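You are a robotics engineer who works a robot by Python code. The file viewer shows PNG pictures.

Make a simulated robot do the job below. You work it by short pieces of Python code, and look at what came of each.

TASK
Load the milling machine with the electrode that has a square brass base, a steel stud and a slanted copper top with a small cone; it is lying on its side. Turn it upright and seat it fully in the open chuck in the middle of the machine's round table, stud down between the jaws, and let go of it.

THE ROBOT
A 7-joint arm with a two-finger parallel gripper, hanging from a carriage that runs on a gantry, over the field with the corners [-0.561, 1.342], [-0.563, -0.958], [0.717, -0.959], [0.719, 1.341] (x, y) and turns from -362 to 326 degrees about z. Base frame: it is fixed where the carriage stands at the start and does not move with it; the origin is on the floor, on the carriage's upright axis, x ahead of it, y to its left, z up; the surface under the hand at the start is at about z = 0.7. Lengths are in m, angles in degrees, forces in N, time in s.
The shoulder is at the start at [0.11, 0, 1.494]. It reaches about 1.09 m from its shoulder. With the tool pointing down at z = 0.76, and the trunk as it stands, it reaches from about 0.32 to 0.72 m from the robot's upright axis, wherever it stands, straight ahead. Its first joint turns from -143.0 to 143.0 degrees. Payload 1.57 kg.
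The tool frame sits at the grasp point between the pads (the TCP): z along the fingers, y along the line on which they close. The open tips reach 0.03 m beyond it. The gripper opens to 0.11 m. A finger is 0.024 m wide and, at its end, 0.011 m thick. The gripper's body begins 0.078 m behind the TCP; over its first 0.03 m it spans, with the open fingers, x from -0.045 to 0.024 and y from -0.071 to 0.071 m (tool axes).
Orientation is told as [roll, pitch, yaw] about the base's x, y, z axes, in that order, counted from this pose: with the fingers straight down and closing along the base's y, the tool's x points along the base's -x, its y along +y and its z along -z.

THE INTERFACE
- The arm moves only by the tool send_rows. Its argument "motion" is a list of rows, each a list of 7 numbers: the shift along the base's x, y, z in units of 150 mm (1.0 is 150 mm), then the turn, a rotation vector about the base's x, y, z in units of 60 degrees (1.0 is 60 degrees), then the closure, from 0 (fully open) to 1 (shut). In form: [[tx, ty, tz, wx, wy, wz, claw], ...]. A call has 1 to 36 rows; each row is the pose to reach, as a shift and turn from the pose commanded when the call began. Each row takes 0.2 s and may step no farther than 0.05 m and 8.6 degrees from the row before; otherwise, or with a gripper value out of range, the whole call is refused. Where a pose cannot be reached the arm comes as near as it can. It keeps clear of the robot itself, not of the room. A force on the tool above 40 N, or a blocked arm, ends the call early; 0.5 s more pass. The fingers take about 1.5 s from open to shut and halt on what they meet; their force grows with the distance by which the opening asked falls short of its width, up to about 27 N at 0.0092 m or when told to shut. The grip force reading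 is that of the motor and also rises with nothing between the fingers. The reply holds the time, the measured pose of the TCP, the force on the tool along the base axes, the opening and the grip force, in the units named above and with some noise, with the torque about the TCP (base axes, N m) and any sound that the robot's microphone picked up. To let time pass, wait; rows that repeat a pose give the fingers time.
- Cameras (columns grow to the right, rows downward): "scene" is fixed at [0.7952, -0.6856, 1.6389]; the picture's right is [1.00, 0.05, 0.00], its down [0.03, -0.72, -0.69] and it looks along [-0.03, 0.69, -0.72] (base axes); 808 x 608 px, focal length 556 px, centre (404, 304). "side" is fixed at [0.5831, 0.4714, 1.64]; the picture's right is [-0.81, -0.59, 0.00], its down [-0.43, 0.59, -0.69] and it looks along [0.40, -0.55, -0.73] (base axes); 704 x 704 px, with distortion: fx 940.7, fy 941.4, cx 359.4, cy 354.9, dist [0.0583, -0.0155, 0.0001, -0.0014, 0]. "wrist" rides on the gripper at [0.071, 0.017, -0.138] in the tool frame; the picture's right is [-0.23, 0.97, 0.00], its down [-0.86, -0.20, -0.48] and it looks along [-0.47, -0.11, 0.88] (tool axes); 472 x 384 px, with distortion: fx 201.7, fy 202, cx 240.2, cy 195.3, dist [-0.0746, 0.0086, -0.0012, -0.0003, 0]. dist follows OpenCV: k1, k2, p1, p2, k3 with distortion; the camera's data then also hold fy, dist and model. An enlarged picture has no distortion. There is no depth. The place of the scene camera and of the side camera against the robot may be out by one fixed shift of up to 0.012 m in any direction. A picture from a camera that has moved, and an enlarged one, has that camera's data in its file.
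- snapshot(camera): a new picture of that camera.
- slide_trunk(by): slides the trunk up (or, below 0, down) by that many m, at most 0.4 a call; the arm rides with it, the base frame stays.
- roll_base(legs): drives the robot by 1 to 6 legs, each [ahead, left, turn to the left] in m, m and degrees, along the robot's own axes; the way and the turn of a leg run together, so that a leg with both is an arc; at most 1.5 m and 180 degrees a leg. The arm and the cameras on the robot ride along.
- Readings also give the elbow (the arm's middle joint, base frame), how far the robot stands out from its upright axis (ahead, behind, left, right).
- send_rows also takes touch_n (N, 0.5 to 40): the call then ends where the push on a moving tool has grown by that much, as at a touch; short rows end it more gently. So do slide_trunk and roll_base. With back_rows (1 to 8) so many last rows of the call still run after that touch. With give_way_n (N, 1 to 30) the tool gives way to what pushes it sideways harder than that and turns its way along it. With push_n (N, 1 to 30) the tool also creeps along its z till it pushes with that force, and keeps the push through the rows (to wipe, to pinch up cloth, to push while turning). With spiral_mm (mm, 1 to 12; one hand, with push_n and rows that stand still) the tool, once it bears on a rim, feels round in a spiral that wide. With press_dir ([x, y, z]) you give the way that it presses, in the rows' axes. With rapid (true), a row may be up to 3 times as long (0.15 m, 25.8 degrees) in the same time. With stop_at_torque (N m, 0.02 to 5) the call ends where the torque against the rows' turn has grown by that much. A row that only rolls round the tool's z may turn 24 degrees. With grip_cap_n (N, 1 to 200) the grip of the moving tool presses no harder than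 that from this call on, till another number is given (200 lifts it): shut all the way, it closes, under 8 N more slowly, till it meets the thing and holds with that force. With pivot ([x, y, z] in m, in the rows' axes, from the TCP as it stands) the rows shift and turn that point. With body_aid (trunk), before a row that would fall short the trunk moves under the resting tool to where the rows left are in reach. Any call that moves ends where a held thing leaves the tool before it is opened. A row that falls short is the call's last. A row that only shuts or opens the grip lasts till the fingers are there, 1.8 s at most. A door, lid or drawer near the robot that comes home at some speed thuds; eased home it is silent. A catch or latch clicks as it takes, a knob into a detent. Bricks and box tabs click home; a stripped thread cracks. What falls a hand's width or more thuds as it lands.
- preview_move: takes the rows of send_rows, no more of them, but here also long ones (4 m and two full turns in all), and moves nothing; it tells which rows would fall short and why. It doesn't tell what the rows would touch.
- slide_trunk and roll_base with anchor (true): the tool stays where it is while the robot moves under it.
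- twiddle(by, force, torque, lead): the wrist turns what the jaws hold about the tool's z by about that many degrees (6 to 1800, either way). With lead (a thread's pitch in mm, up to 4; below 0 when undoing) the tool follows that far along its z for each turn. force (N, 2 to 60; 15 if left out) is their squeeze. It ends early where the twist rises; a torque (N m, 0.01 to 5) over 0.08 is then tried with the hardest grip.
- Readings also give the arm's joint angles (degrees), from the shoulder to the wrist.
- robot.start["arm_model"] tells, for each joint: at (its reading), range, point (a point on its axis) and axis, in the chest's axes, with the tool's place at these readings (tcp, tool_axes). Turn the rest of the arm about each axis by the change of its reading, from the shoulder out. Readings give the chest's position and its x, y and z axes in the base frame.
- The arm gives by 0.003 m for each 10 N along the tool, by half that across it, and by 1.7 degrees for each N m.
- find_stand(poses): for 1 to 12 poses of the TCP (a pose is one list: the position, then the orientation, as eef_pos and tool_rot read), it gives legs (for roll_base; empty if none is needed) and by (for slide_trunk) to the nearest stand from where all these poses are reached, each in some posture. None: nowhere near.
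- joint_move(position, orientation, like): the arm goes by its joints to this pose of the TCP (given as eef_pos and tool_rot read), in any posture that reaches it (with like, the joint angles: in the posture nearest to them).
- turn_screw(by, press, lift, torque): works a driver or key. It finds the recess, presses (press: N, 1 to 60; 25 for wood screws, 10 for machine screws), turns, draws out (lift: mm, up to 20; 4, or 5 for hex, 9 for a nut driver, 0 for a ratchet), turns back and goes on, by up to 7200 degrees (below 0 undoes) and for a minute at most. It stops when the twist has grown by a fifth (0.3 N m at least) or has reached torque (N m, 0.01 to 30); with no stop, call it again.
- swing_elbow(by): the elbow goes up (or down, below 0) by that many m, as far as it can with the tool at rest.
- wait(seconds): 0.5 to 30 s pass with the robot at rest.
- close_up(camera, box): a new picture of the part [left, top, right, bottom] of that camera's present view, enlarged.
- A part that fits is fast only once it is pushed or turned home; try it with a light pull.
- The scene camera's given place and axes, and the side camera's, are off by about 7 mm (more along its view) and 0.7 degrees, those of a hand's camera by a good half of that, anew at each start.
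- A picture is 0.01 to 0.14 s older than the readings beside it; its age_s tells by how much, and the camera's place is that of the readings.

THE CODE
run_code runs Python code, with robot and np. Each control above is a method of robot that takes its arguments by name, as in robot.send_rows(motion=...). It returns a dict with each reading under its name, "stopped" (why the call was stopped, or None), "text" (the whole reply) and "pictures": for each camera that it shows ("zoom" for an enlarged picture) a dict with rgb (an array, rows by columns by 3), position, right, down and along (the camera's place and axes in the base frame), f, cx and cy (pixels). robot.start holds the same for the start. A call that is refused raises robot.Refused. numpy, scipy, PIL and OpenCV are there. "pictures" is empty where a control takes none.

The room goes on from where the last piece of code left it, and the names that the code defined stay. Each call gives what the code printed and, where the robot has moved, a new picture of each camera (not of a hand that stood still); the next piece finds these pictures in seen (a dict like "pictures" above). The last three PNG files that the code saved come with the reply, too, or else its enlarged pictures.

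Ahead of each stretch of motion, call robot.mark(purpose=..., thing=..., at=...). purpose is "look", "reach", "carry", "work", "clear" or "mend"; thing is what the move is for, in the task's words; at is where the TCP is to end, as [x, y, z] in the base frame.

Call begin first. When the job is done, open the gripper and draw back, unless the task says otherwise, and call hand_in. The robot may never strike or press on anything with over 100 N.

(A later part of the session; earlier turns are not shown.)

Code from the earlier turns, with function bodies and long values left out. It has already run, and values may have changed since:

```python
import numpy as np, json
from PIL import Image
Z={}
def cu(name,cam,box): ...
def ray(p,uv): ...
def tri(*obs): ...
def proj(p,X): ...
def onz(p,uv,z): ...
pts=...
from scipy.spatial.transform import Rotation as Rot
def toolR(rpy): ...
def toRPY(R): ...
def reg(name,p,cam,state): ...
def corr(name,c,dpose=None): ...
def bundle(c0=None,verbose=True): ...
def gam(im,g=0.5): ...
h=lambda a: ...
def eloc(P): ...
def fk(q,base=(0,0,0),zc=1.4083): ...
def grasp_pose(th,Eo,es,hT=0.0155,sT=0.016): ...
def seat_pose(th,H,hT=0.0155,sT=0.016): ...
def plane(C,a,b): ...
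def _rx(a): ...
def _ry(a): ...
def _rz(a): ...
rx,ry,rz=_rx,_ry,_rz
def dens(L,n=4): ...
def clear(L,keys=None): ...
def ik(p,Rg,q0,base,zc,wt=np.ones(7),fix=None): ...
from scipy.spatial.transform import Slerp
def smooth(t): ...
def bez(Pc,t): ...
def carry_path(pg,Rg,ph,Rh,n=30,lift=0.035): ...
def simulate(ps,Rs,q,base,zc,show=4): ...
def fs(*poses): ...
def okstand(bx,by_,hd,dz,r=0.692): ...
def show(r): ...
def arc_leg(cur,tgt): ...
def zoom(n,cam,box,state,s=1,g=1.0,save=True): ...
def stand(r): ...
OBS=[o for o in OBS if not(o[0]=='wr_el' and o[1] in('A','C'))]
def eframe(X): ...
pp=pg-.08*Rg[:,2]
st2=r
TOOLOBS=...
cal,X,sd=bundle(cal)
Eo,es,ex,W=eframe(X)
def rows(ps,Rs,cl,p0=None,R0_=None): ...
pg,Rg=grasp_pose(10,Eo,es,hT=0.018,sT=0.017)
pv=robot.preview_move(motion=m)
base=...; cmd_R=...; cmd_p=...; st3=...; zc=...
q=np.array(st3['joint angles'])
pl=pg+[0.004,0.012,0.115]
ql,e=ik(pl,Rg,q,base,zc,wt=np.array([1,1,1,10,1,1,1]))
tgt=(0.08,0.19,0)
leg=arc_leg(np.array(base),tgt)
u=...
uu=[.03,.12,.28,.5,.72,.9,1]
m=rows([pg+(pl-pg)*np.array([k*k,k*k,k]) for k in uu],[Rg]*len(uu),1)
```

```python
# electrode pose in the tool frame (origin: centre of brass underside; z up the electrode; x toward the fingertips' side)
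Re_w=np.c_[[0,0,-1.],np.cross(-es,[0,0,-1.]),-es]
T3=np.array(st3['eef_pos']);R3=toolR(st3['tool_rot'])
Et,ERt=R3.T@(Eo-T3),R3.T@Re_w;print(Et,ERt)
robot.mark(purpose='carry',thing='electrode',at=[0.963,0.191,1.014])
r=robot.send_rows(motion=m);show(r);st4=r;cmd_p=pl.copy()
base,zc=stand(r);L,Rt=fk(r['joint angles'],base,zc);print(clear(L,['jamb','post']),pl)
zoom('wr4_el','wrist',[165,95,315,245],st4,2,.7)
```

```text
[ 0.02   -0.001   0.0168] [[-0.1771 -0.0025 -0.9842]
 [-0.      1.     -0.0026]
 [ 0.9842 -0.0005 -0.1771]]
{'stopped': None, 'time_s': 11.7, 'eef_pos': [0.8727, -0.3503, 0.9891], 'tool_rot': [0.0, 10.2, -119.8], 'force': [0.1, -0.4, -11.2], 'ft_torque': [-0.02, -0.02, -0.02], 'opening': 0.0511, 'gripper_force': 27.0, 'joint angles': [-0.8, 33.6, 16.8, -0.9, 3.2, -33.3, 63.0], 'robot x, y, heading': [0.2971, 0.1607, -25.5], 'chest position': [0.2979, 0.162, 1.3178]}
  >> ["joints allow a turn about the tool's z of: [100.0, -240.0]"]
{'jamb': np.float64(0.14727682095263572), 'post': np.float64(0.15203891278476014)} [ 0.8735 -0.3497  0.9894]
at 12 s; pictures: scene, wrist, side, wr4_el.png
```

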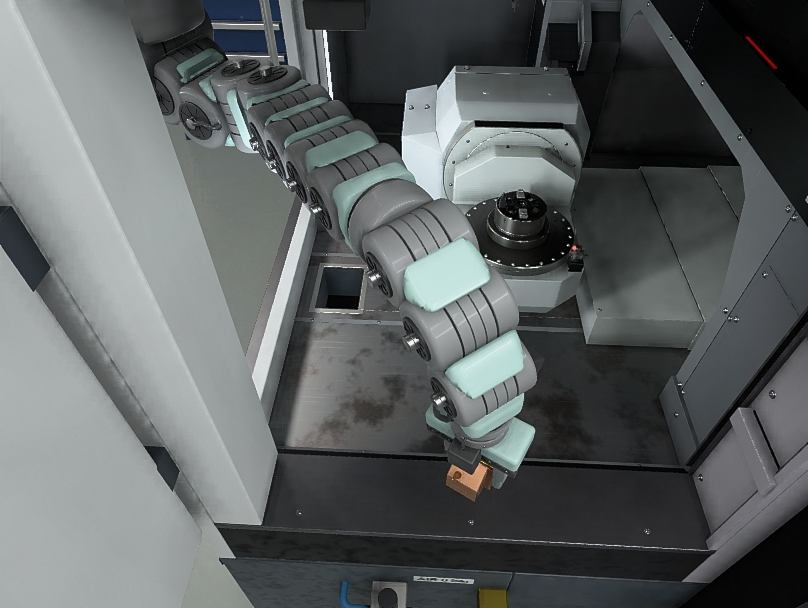

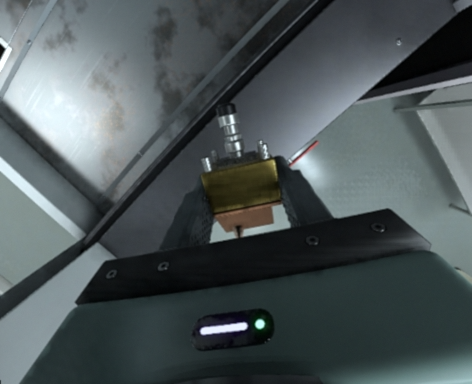

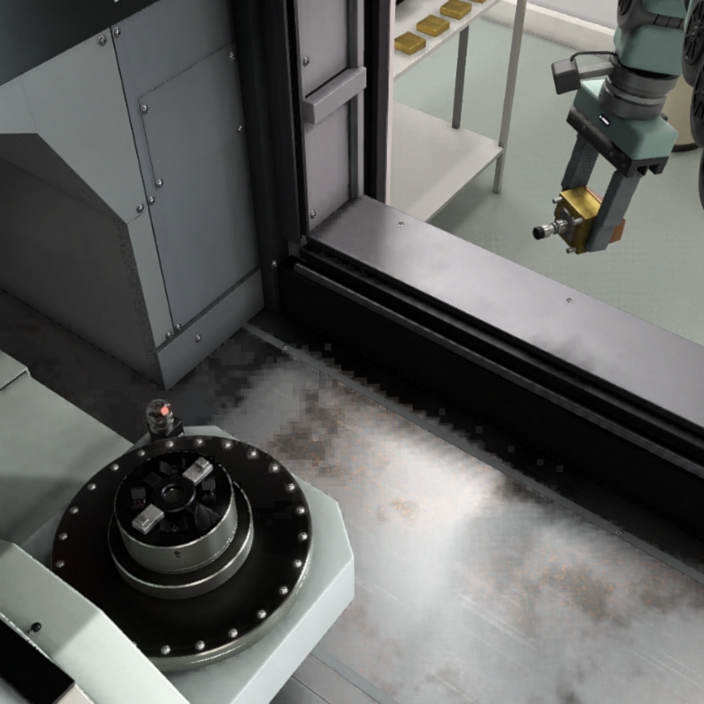

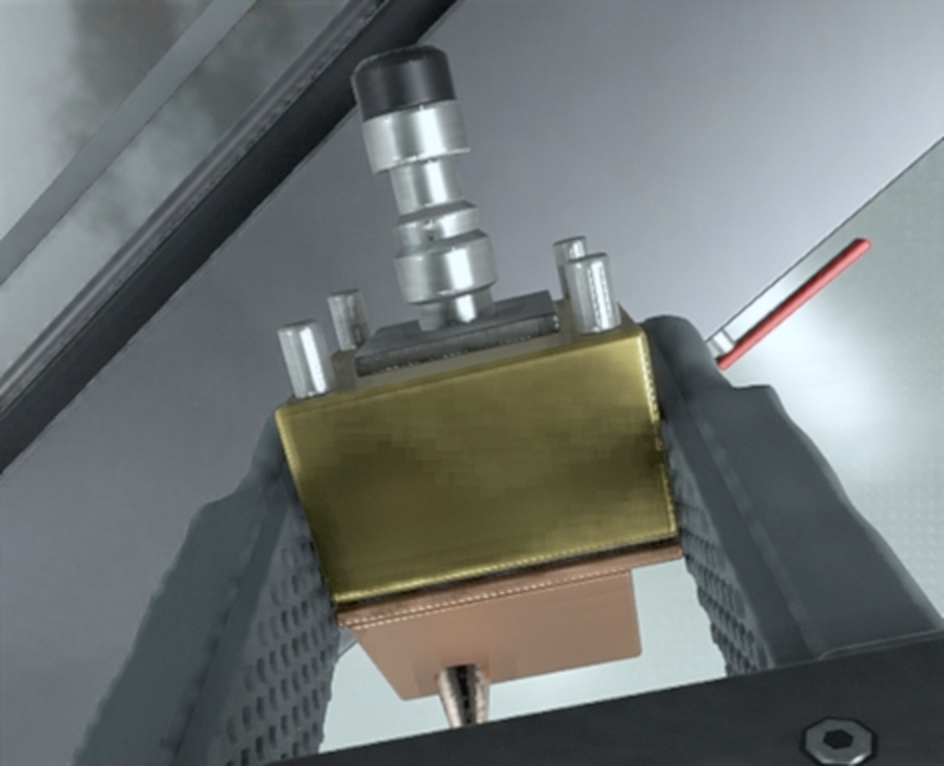

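```python
leg=arc_leg(np.array(base),(0.07,0.19,0));print(leg)
r=robot.roll_base(legs=[leg]);show(r);st5=r
base,zc=stand(r);q5=np.array(r['joint angles']);print(base,zc)
Hc=X['hole'].copy()
def tool_for(E0,Rw=np.eye(3)):
    Rt=Rw@ERt.T;return E0-Rt@Et,Rt
ph,Rh=tool_for(Hc+[0,0,0.040+0.026]);ps_,_=tool_for(Hc+[0,0,0.004]);print(ph,toRPY(Rh),ps_)
qh,e=ik(ph,Rh,np.array([0,8,0,22,0,-11,0.]),base,zc,fix=0);print(qh,e)
for u in np.linspace(0,1,11):
    L,Rt=fk(q5+(qh-q5)*u,base,zc);tip=L[-1]+Rt@(Et+ERt@[0,0,-.04]);print(L[-1],'stud',tip,'%.3f'%np.linalg.norm(tip[:2]-Hc[:2]))
```

```text
[-0.23037296323007084, -0.022522300701557734, 25.17611723921072]
{'stopped': None, 'time_s': 13.7, 'eef_pos': [0.8066, -0.0315, 0.9883], 'tool_rot': [0.0, 10.2, -94.8], 'force': [-0.4, 0.4, -11.1], 'ft_torque': [0.0, -0.01, -0.02], 'opening': 0.0511, 'gripper_force': 27.0, 'joint angles': [-0.7, 33.6, 16.7, -0.9, 3.2, -33.3, 63.0], 'robot x, y, heading': [0.0706, 0.1914, -0.2], 'chest position': [0.068, 0.1891, 1.317]}
(0.068, 0.1891, np.float64(-0.17188682288001592)) 1.317
[0.9646 0.1925 1.0782] [ -0.8269 -79.799    0.8138] [0.9646 0.1925 1.0162]
[ -0.6252  11.8146  -0.      23.3175  -0.6264 -16.3053   0.3478] 9.78825710471083e-05
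[ 0.806  -0.0315  0.9924] stud [0.8104 0.0309 0.9793] 0.232
[ 0.846  -0.0502  0.9823] stud [0.8436 0.0097 0.9599] 0.226
[ 0.8858 -0.0561  0.9776] stud [ 0.8772 -0.001   0.9462] 0.217
[ 0.9235 -0.0484  0.9771] stud [ 0.91   -0.0002  0.9373] 0.203
[ 0.9567 -0.0281  0.9799] stud [0.9403 0.012  0.9328] 0.183
[0.9831 0.003  0.9858] stud [0.9661 0.0342 0.9326] 0.158
[1.0006 0.0418 0.9952] stud [0.9856 0.0642 0.9372] 0.127
[1.0077 0.0843 1.0087] stud [0.9972 0.0989 0.9472] 0.095
[1.0039 0.1264 1.0268] stud [1.     0.1344 0.9635] 0.061
[0.9893 0.1637 1.0501] stud [0.9934 0.1666 0.9863] 0.029
[0.9646 0.1925 1.0782] stud [0.9776 0.1914 1.0155] 0.000
at 14 s; pictures: scene, wrist, side
```

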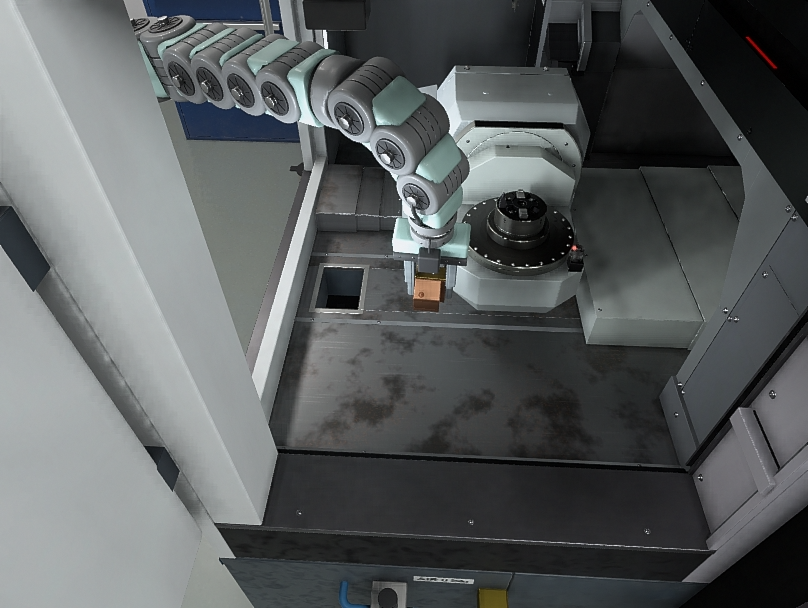

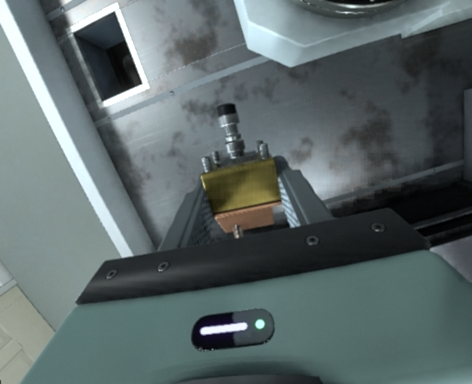

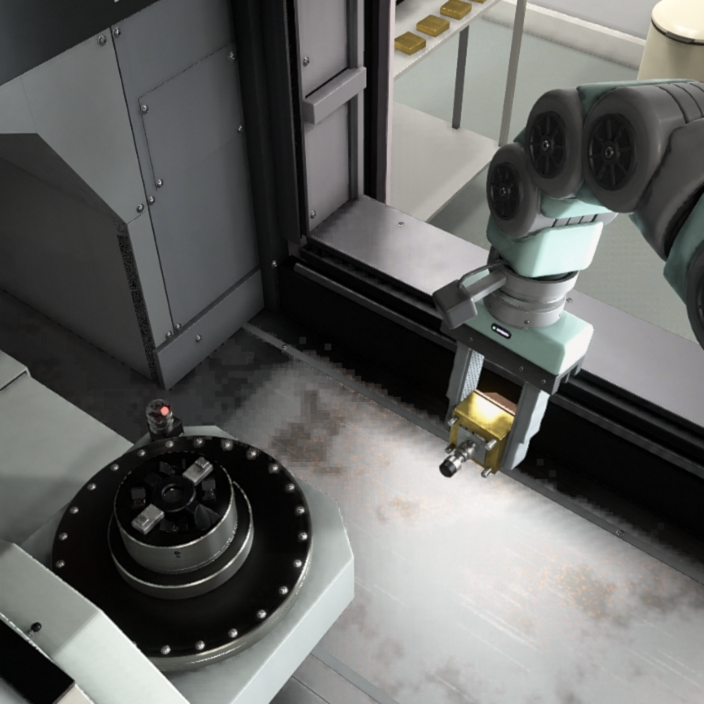

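```python
cmd_p=np.array(st5['eef_pos'])+[0,0,0.0005];cmd_R=toolR([0,10,st5['tool_rot'][2]-0.1])
def turn_path(p0,Ra,p1,Rb,n=22,c1=(0.05,0.02,0.07),c2=(-0.015,-0.08,0.025)):
    t=np.arange(1,n+1)/n;s=0.45*t+0.55*smooth(t)
    Pn=bez([p0,p0+np.array(c1),p1+np.array(c2),p1],s)
    return list(Pn),list(Slerp([0,1],Rot.from_matrix([Ra,Rb]))(s).as_matrix())
Pn,Rn=turn_path(cmd_p,cmd_R,ph,Rh)
print(np.degrees(Rot.from_matrix(Rh@cmd_R.T).magnitude()))
m=rows(Pn,Rn,1)
print(robot.preview_move(motion=m+rows([ph+(ps_-ph)*k for k in (.33,.66,1,1.1)],[Rh]*4,1))['text'])
q=q5.copy()
for i,(p,Q) in enumerate(zip(Pn+[ps_],Rn+[Rh])):
    q,e=ik(p,Q,q,base,zc);L,_=fk(q,base,zc);c=clear(L);k=min(c,key=c.get)
    tip=p+Q@(Et+ERt@[0,0,-.04])
    if i%2==0 or i>20: print(i,np.round(q),'e%.1f'%e,k,'%.3f'%c[k],'stud',tip,'cam',p+Q@[.09,.017,-.138])
```

```text
122.84616289917045
every row is in reach
0 [ -4.  34.  19.  -1.   1. -33.  61.] e0.0 jamb 0.228 stud [0.8132 0.0322 0.9788] cam [0.8265 0.0382 1.1438]
2 [-15.  33.  24.   1.  -1. -32.  54.] e0.0 jamb 0.252 stud [0.8201 0.037  0.9869] cam [0.8197 0.0573 1.1513]
4 [-27.  32.  30.   3.   0. -32.  48.] e0.0 jamb2 0.271 stud [0.8311 0.0456 0.9961] cam [0.8115 0.0824 1.1565]
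6 [-37.  30.  35.   6.   5. -31.  42.] e0.0 jamb2 0.248 stud [0.8465 0.0586 1.0051] cam [0.8029 0.1113 1.1561]
8 [-36.  22.  36.  12.  26. -33.  47.] e0.0 jamb2 0.276 stud [0.866  0.0757 1.0129] cam [0.7957 0.1405 1.1482]
10 [-34.  18.  36.  16.  34. -31.  50.] e0.0 sill 0.277 stud [0.8883 0.0959 1.0186] cam [0.7912 0.1667 1.1327]
12 [-33.  15.  36.  19.  35. -28.  49.] e0.0 cheek 0.248 stud [0.9114 0.1176 1.0221] cam [0.7902 0.1873 1.1112]
14 [-33.  13.  36.  19.  34. -24.  47.] e0.0 hous 0.218 stud [0.9331 0.1392 1.0232] cam [0.7929 0.2011 1.0862]
16 [-35.  11.  36.  19.  31. -20.  43.] e0.0 cheek 0.192 stud [0.9515 0.1588 1.0222] cam [0.7982 0.2083 1.0609]
18 [-37.  10.  35.  19.  29. -16.  39.] e0.0 cheek 0.170 stud [0.9655 0.1751 1.0198] cam [0.8047 0.2106 1.0382]
20 [-38.   9.  35.  18.  28. -13.  35.] e0.0 cheek 0.155 stud [0.9747 0.1872 1.0169] cam [0.8106 0.21   1.0205]
21 [-39.   9.  35.  18.  28. -12.  33.] e0.0 cheek 0.150 stud [0.9776 0.1914 1.0155] cam [0.8129 0.2093 1.014 ]
22 [-40.   8.  32.  16.  19.  -9.  38.] e0.0 cheek 0.124 stud [0.9776 0.1914 0.9535] cam [0.8129 0.2093 0.952 ]
at 14 s; pictures: scene, wrist, side
```

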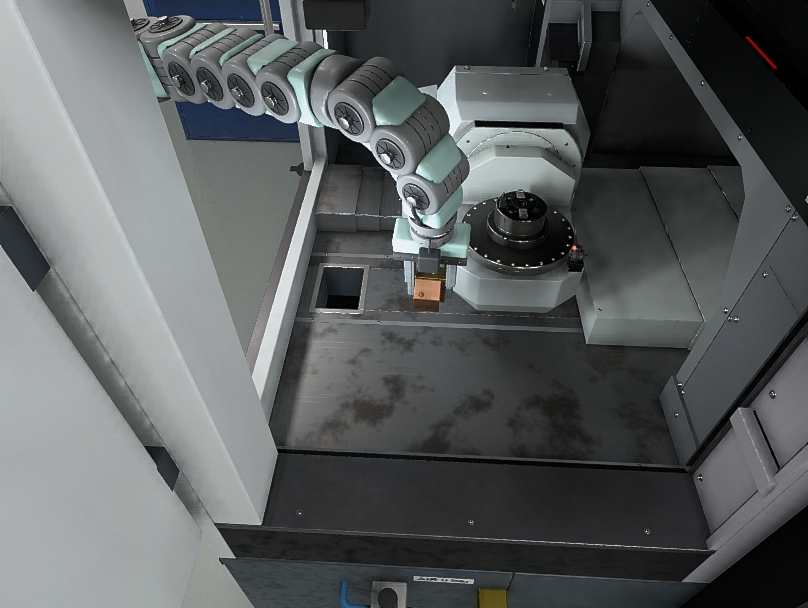

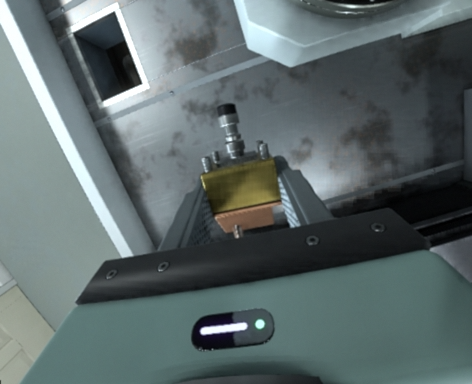

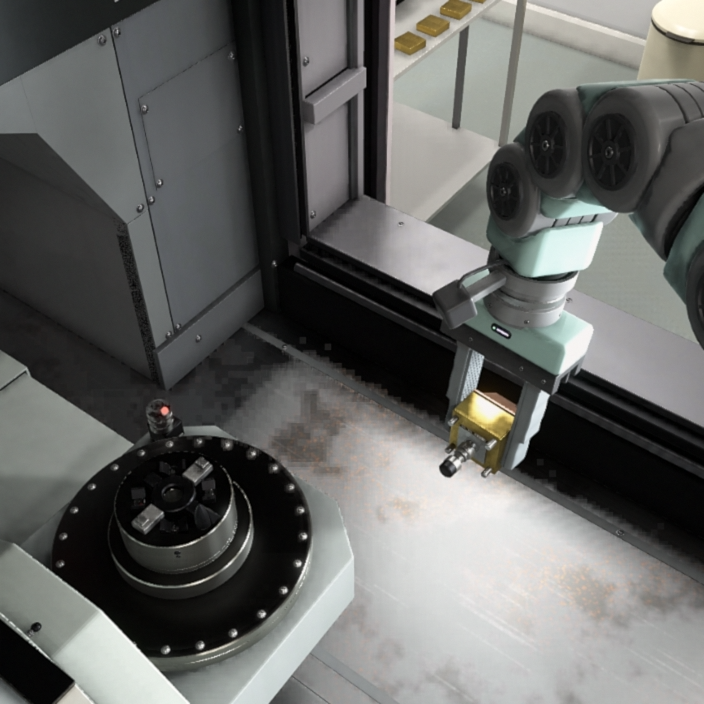

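```python
ph,Rh=tool_for(Hc+[0,0,0.040+0.016])
Pn,Rn=turn_path(cmd_p,cmd_R,ph,Rh,n=22,c1=(0.05,0.02,0.065),c2=(-0.008,-0.06,0.035))
m=rows(Pn,Rn,1)
pv=robot.preview_move(motion=m+rows([ph+(ps_-ph)*k for k in (.33,.66,1,1.1)],[Rh]*4,1))['text'];print(pv)
print(np.array([p+Q@(Et+ERt@[0,0,-.04]) for p,Q in zip(Pn,Rn)])[12:])
if 'every row is in reach' in pv:
    robot.mark(purpose='carry',thing='electrode',at=[float(v) for v in ps_])
    r=robot.send_rows(motion=m);show(r);st6=r;cmd_p,cmd_R=ph.copy(),Rh.copy()
    base,zc=stand(r);L,Rt=fk(r['joint angles'],base,zc);print(clear(L),ph,toRPY(Rh))
```

```text
every row is in reach
[[0.9144 0.1264 1.0184]
 [0.9256 0.1374 1.0188]
 [0.9361 0.1478 1.0185]
 [0.9457 0.1574 1.0177]
 [0.954  0.1659 1.0162]
 [0.9612 0.1733 1.0143]
 [0.967  0.1796 1.0121]
 [0.9717 0.1846 1.0098]
 [0.9752 0.1886 1.0075]
 [0.9776 0.1914 1.0055]]
{'stopped': None, 'time_s': 18.5, 'eef_pos': [0.9626, 0.1921, 1.0695], 'tool_rot': [-0.8, -79.0, 1.0], 'force': [0.1, 0.0, -10.7], 'ft_torque': [0.02, 0.14, 0.01], 'opening': 0.0511, 'gripper_force': 27.4, 'joint angles': [-31.2, 10.0, 31.3, 20.0, 25.8, -13.8, 29.3], 'robot x, y, heading': [0.0701, 0.1915, -0.1], 'chest position': [0.0683, 0.1892, 1.2999]}
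  >> ["joints allow a turn about the tool's z of: [200.0, -200.0]"]
{'jamb': np.float64(0.30188445659123425), 'post': np.float64(0.39236665699468076), 'sill': np.float64(0.18356127532552), 'ledge': np.float64(0.3938736170685171), 'cover': np.float64(0.22374133122317472), 'hous': np.float64(0.1618598936003674), 'cheek': np.float64(0.14879826796755), 'table': np.float64(0.18609799944367791), 'wall': np.float64(0.4177261935278548), 'jamb2': np.float64(0.35210953624454816)} [0.9646 0.1925 1.0682] [ -0.8269 -79.799    0.8138]
at 18 s; pictures: scene, wrist, side
```

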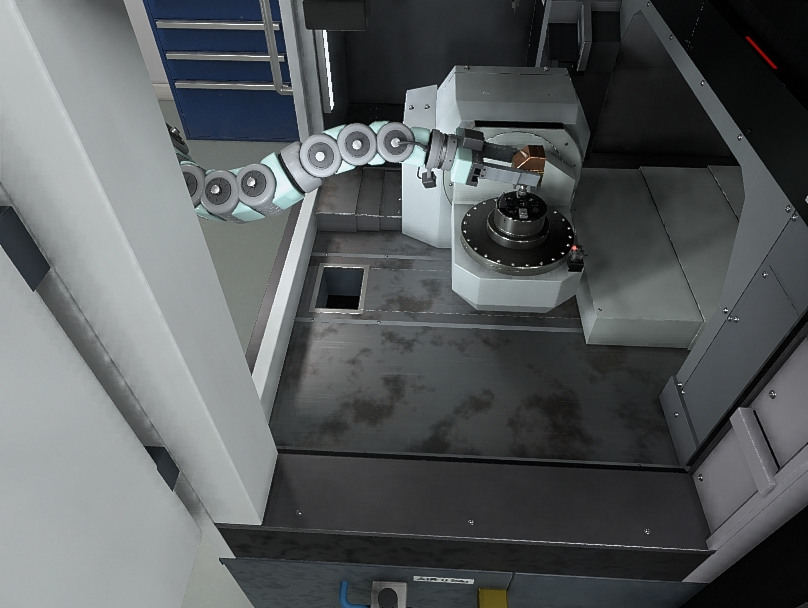

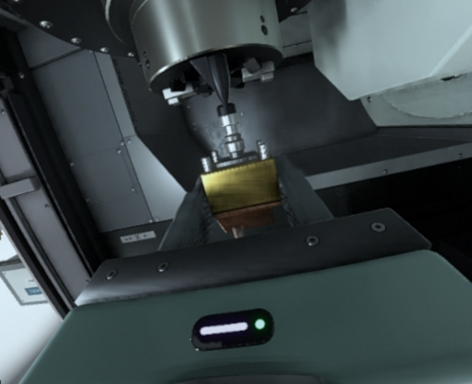

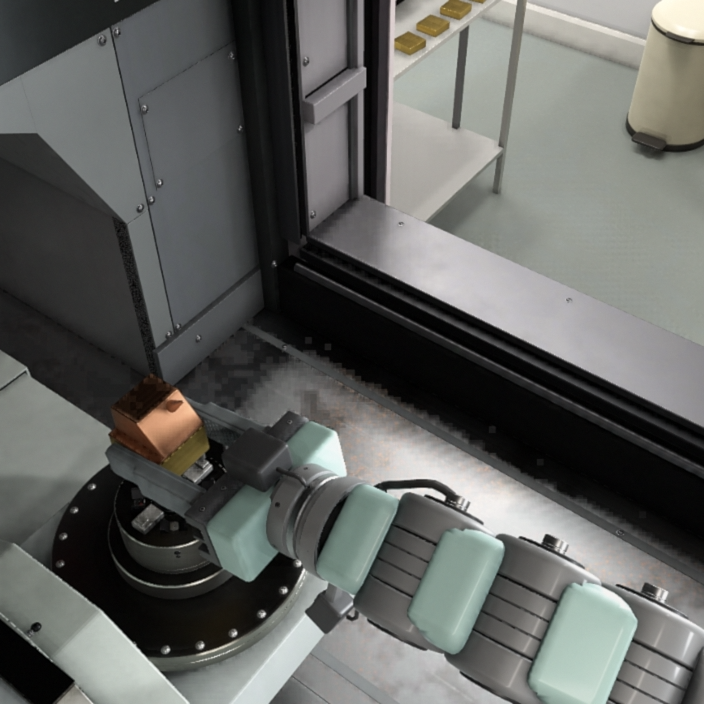

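```python
zoom('sc6','scene',[462,138,582,228],st6,2,.6)
zoom('wr6','wrist',[150,45,310,215],st6,3,.6)
zoom('si6','side',[95,365,265,535],st6,2,.7)
```

```text
at 18 s; pictures: sc6.png, wr6.png, si6.png
```

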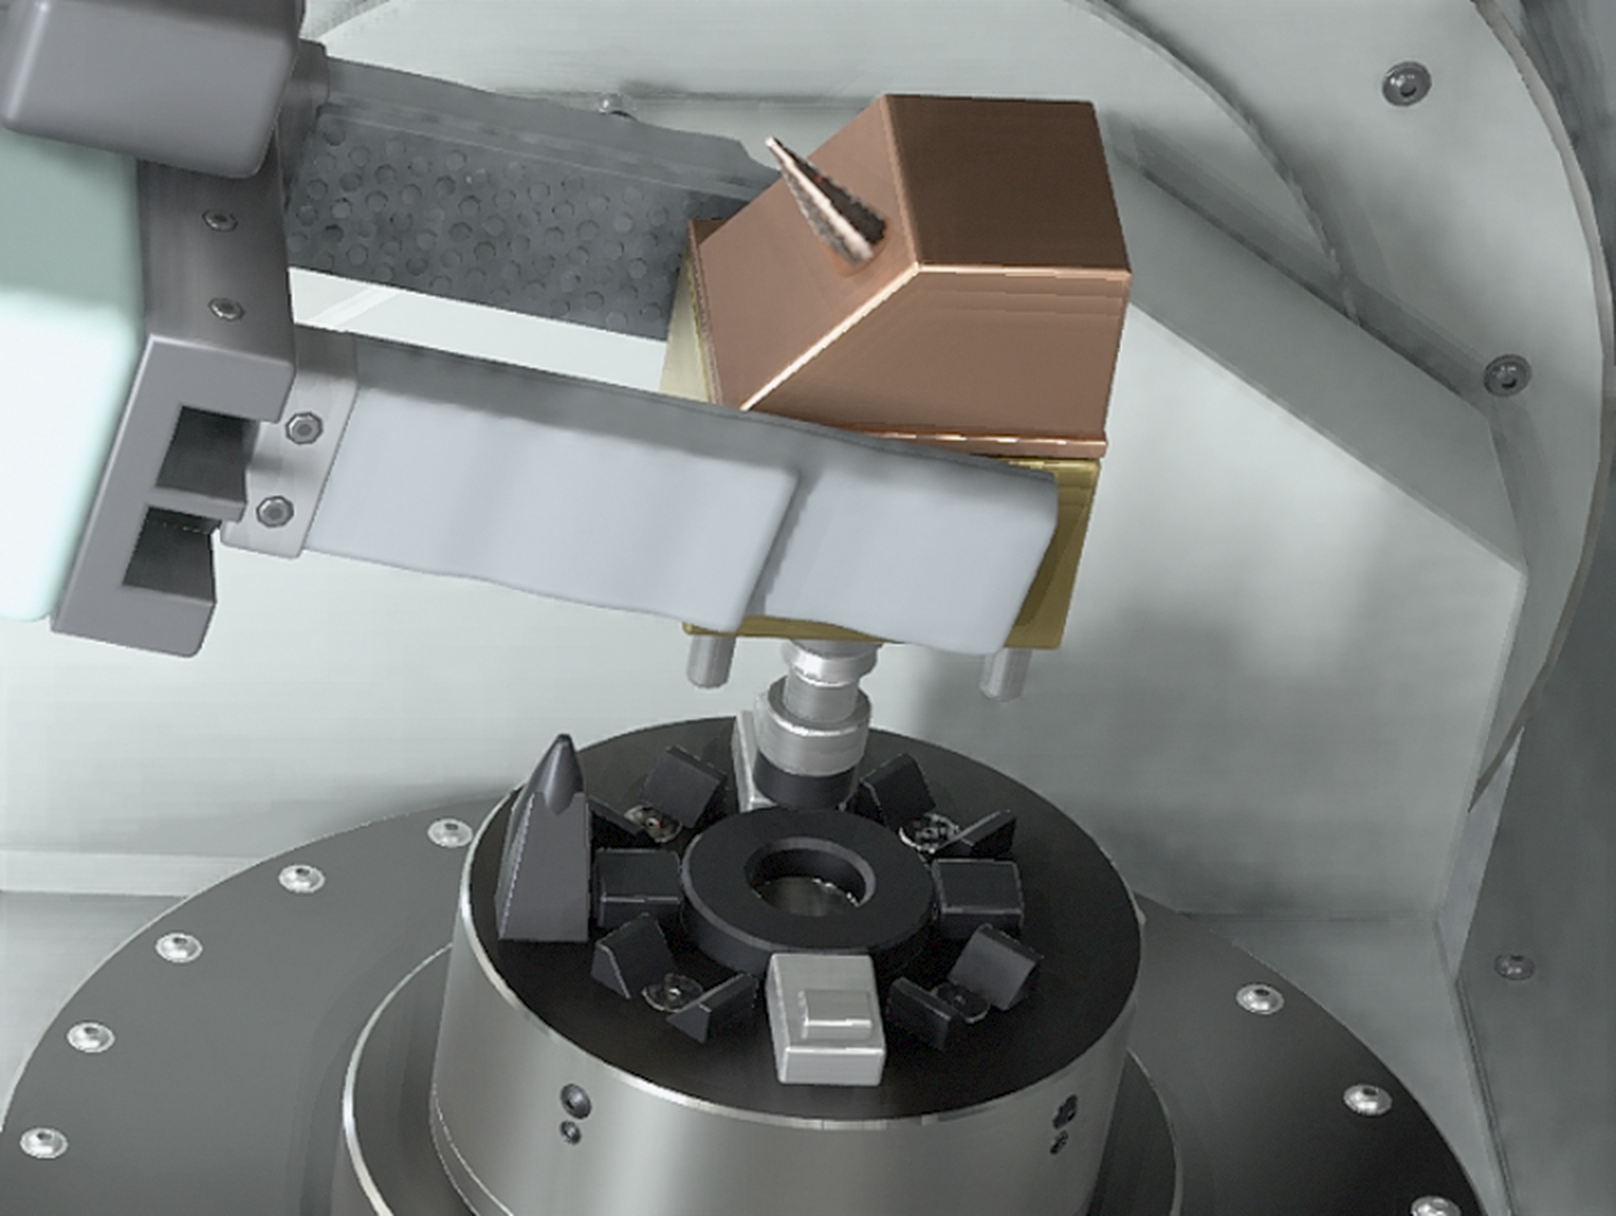

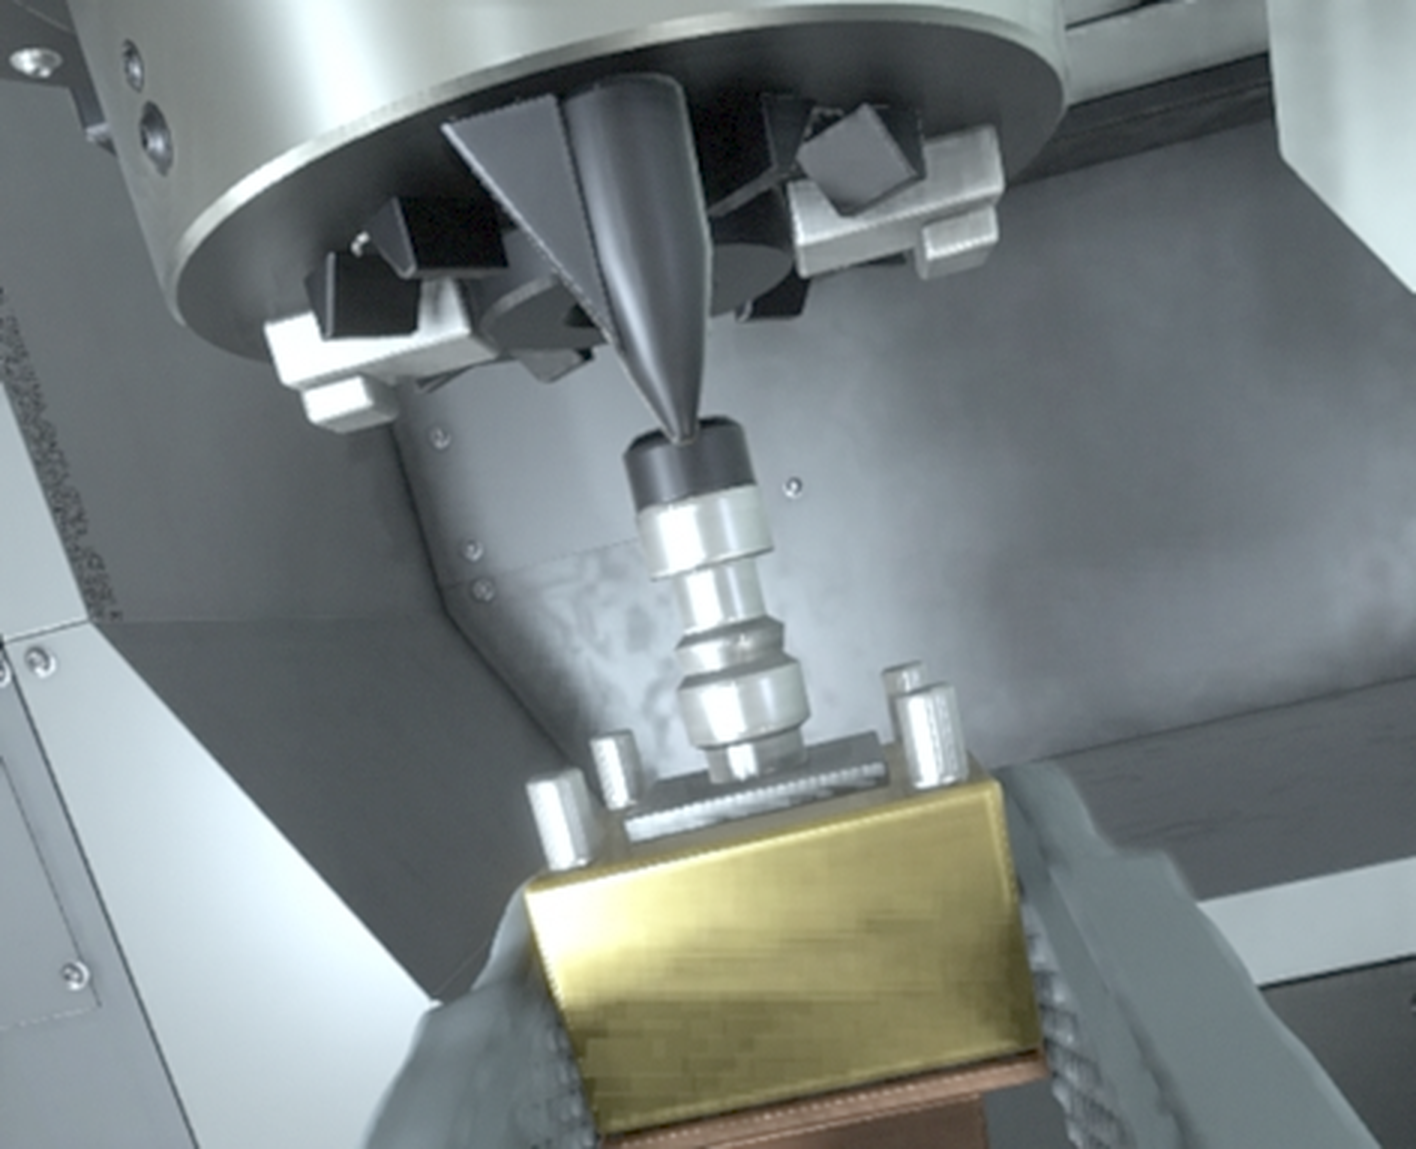

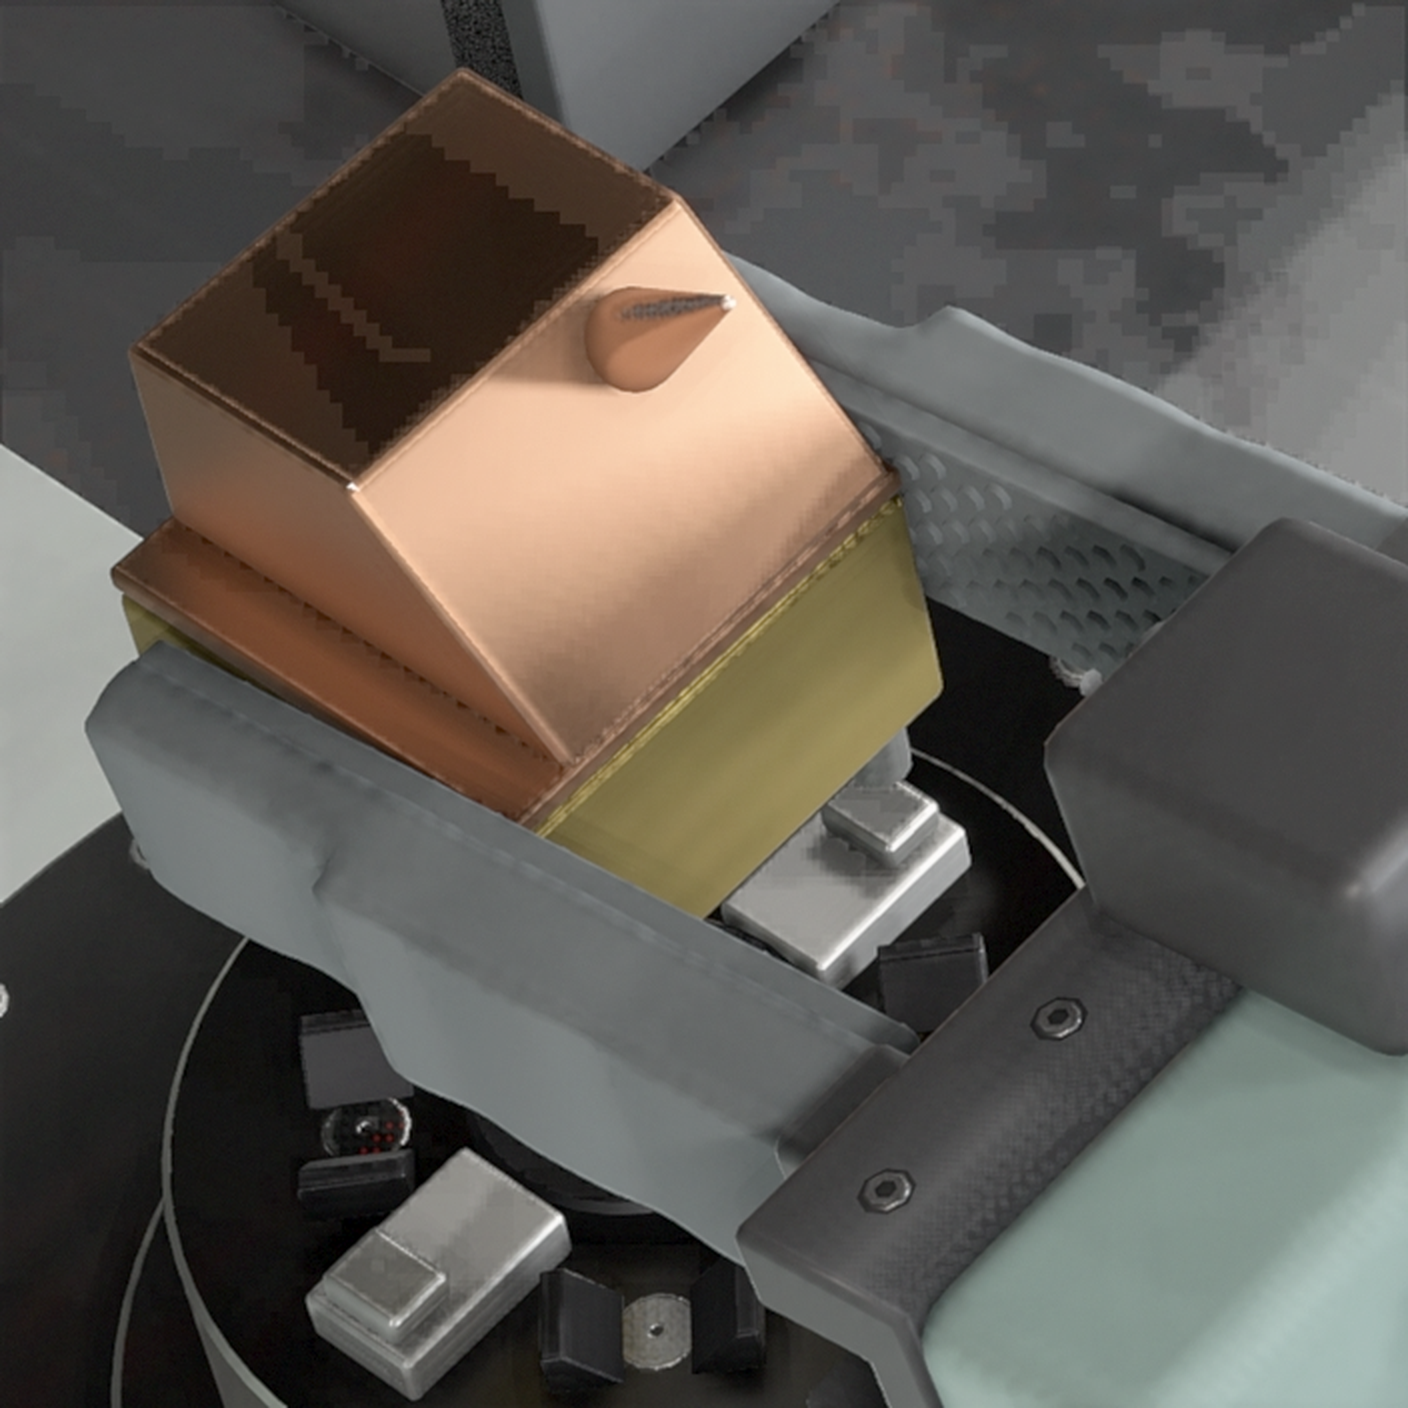

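```python
h3=lambda a:(a[0]/3-1/3,a[1]/3-1/3)
Ca,Cb,Cc=corr('sc6',cal),corr('si6',cal),corr('wr6',cal)
T6=np.array(st6['eef_pos']);R6=toolR(st6['tool_rot'])
E6=T6+R6@Et;RE6=R6@ERt
print('predicted by kinematics',(E6-Hc)*1000,np.degrees(Rot.from_matrix(RE6).as_rotvec()),'stud',(E6+RE6@[0,0,-.04]-Hc)*1000)
cp={'t-+':((888,96),(353,487)),'t++':((1091,101),(131,352)),'t+-':((1130,271),(461,68)),'t--':((917,267),(676,200)),'tip':((771,141),(730,302)),'A':((682,632),(943,692))}
for k,(a,b) in cp.items():
    Pk,e=tri((Ca,h(a)),(Cb,h(b)));print(k,(Pk-Hc)*1000,e,'local',RE6.T@(Pk-E6)*1000)
for k in ('A','B','C','D','tip','pinA','pinB'): print(k,Re_w.T@(X[k]-Eo)*1000)
# chuck as seen by the hand camera
for k in ('jaw+y','jaw-y','spike','hole'): print(k,(proj(Cc,X[k])+1/3)*3)
for k,t in {'stud tip':(0,0,-.04),'A':(-.0249,-.0249,0),'B':(-.0249,.0249,0)}.items(): print(k,(proj(Cc,E6+RE6@np.array(t))+1/3)*3,(proj(Ca,E6+RE6@np.array(t))+.25)*2)
from PIL import ImageDraw
def overlay(name,E,RE,s,out,g=.6):
    C=corr(name,cal);im=Image.fromarray(gam(Z[name]['rgb'],g));im=im.resize((im.width*s,im.height*s),Image.LANCZOS);d=ImageDraw.Draw(im)
    def pl(Pw,col): d.line([tuple(v) for v in (proj(C,Pw)+.5)*s-.5],fill=col,width=1)
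    a=np.linspace(0,2*np.pi,49);circ=lambda r,z,c=(0,0):np.c_[c[0]+r*np.cos(a),c[1]+r*np.sin(a),np.full(49,z)]
    w=.025
    for z in (0,.0287): pl(E+np.array([[-w,-w,z],[w,-w,z],[w,w,z],[-w,w,z],[-w,-w,z]])@RE.T,'red')
    for r_,z in ((.007,-.039),(.0078,-.033),(.0078,-.025)): pl(E+circ(r_,z)@RE.T,'red')
    for sx in(-1,1):
        for sy in(-1,1):
            pl(E+circ(.0025,-.0102,(.02*sx,.02*sy))@RE.T,'red');pl(Hc+circ(.003,-.006,(.02*sx,.02*sy)),'lime')
    for r_,z in ((.009,0),(.0175,0),(.05,-.0065)): pl(Hc+circ(r_,z),'lime')
    for sy in (-1,1): pl(Hc+np.array([[-.004,.031*sy,.004],[.004,.031*sy,.004],[.004,.039*sy,.004],[-.004,.039*sy,.004],[-.004,.031*sy,.004]]),'lime')
    im.save(out)
overlay('sc6',E6,RE6,2,'o1.png');overlay('wr6',E6,RE6,3,'o2.png')
```

```text
predicted by kinematics [-2.3394 -0.3476 57.1577] [-0.0077  0.7989  0.2126] stud [-2.8971 -0.354  17.1616]
t-+ [ -5.7313  18.7347 113.0534] [0.0003, 0.0003] local [-4.1002 19.0887 55.846 ]
t++ [ 21.2733  19.3273 112.8692] [0.0002, 0.0002] local [22.9064 19.5811 56.0385]
t+- [ 21.4708 -22.1328 113.1513] [0.0001, 0.0001] local [ 22.9461 -21.8795  56.3167]
t-- [ -5.6873 -22.1524 112.9442] [0.0001, 0.0001] local [ -4.2064 -21.7982  55.7309]
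tip [-25.1891 -10.5078 123.5073] [0.0001, 0.0001] local [-23.8103 -10.0825  66.0229]
A [-28.1021 -23.2313  56.6224] [0.0, 0.0] local [-25.8374 -22.7878  -0.8981]
A [-24.8985 -24.8952   0.004 ]
B [-24.892   24.8952  -0.004 ]
C [-24.8291  24.8132  28.7015]
D [-24.5029 -24.7568  28.6934]
tip [-23.2786 -11.9451  67.1629]
pinA [-20.2955 -20.1305 -10.2522]
pinB [-20.4161  19.8452 -10.1825]
jaw+y [[944.7776 251.4975]]
jaw-y [[331.6016 413.4727]]
spike [[663.0723 435.2293]]
hole [[622.5961 294.4724]]
stud tip [[655.2638 457.1933]] [[808.9403 778.6101]]
A [[492.6068 897.0258]] [[691.1678 635.914 ]]
B [[962.2786 792.8188]] [[660.6577 427.2096]]
at 18 s; pictures: o1.png, o2.png
```

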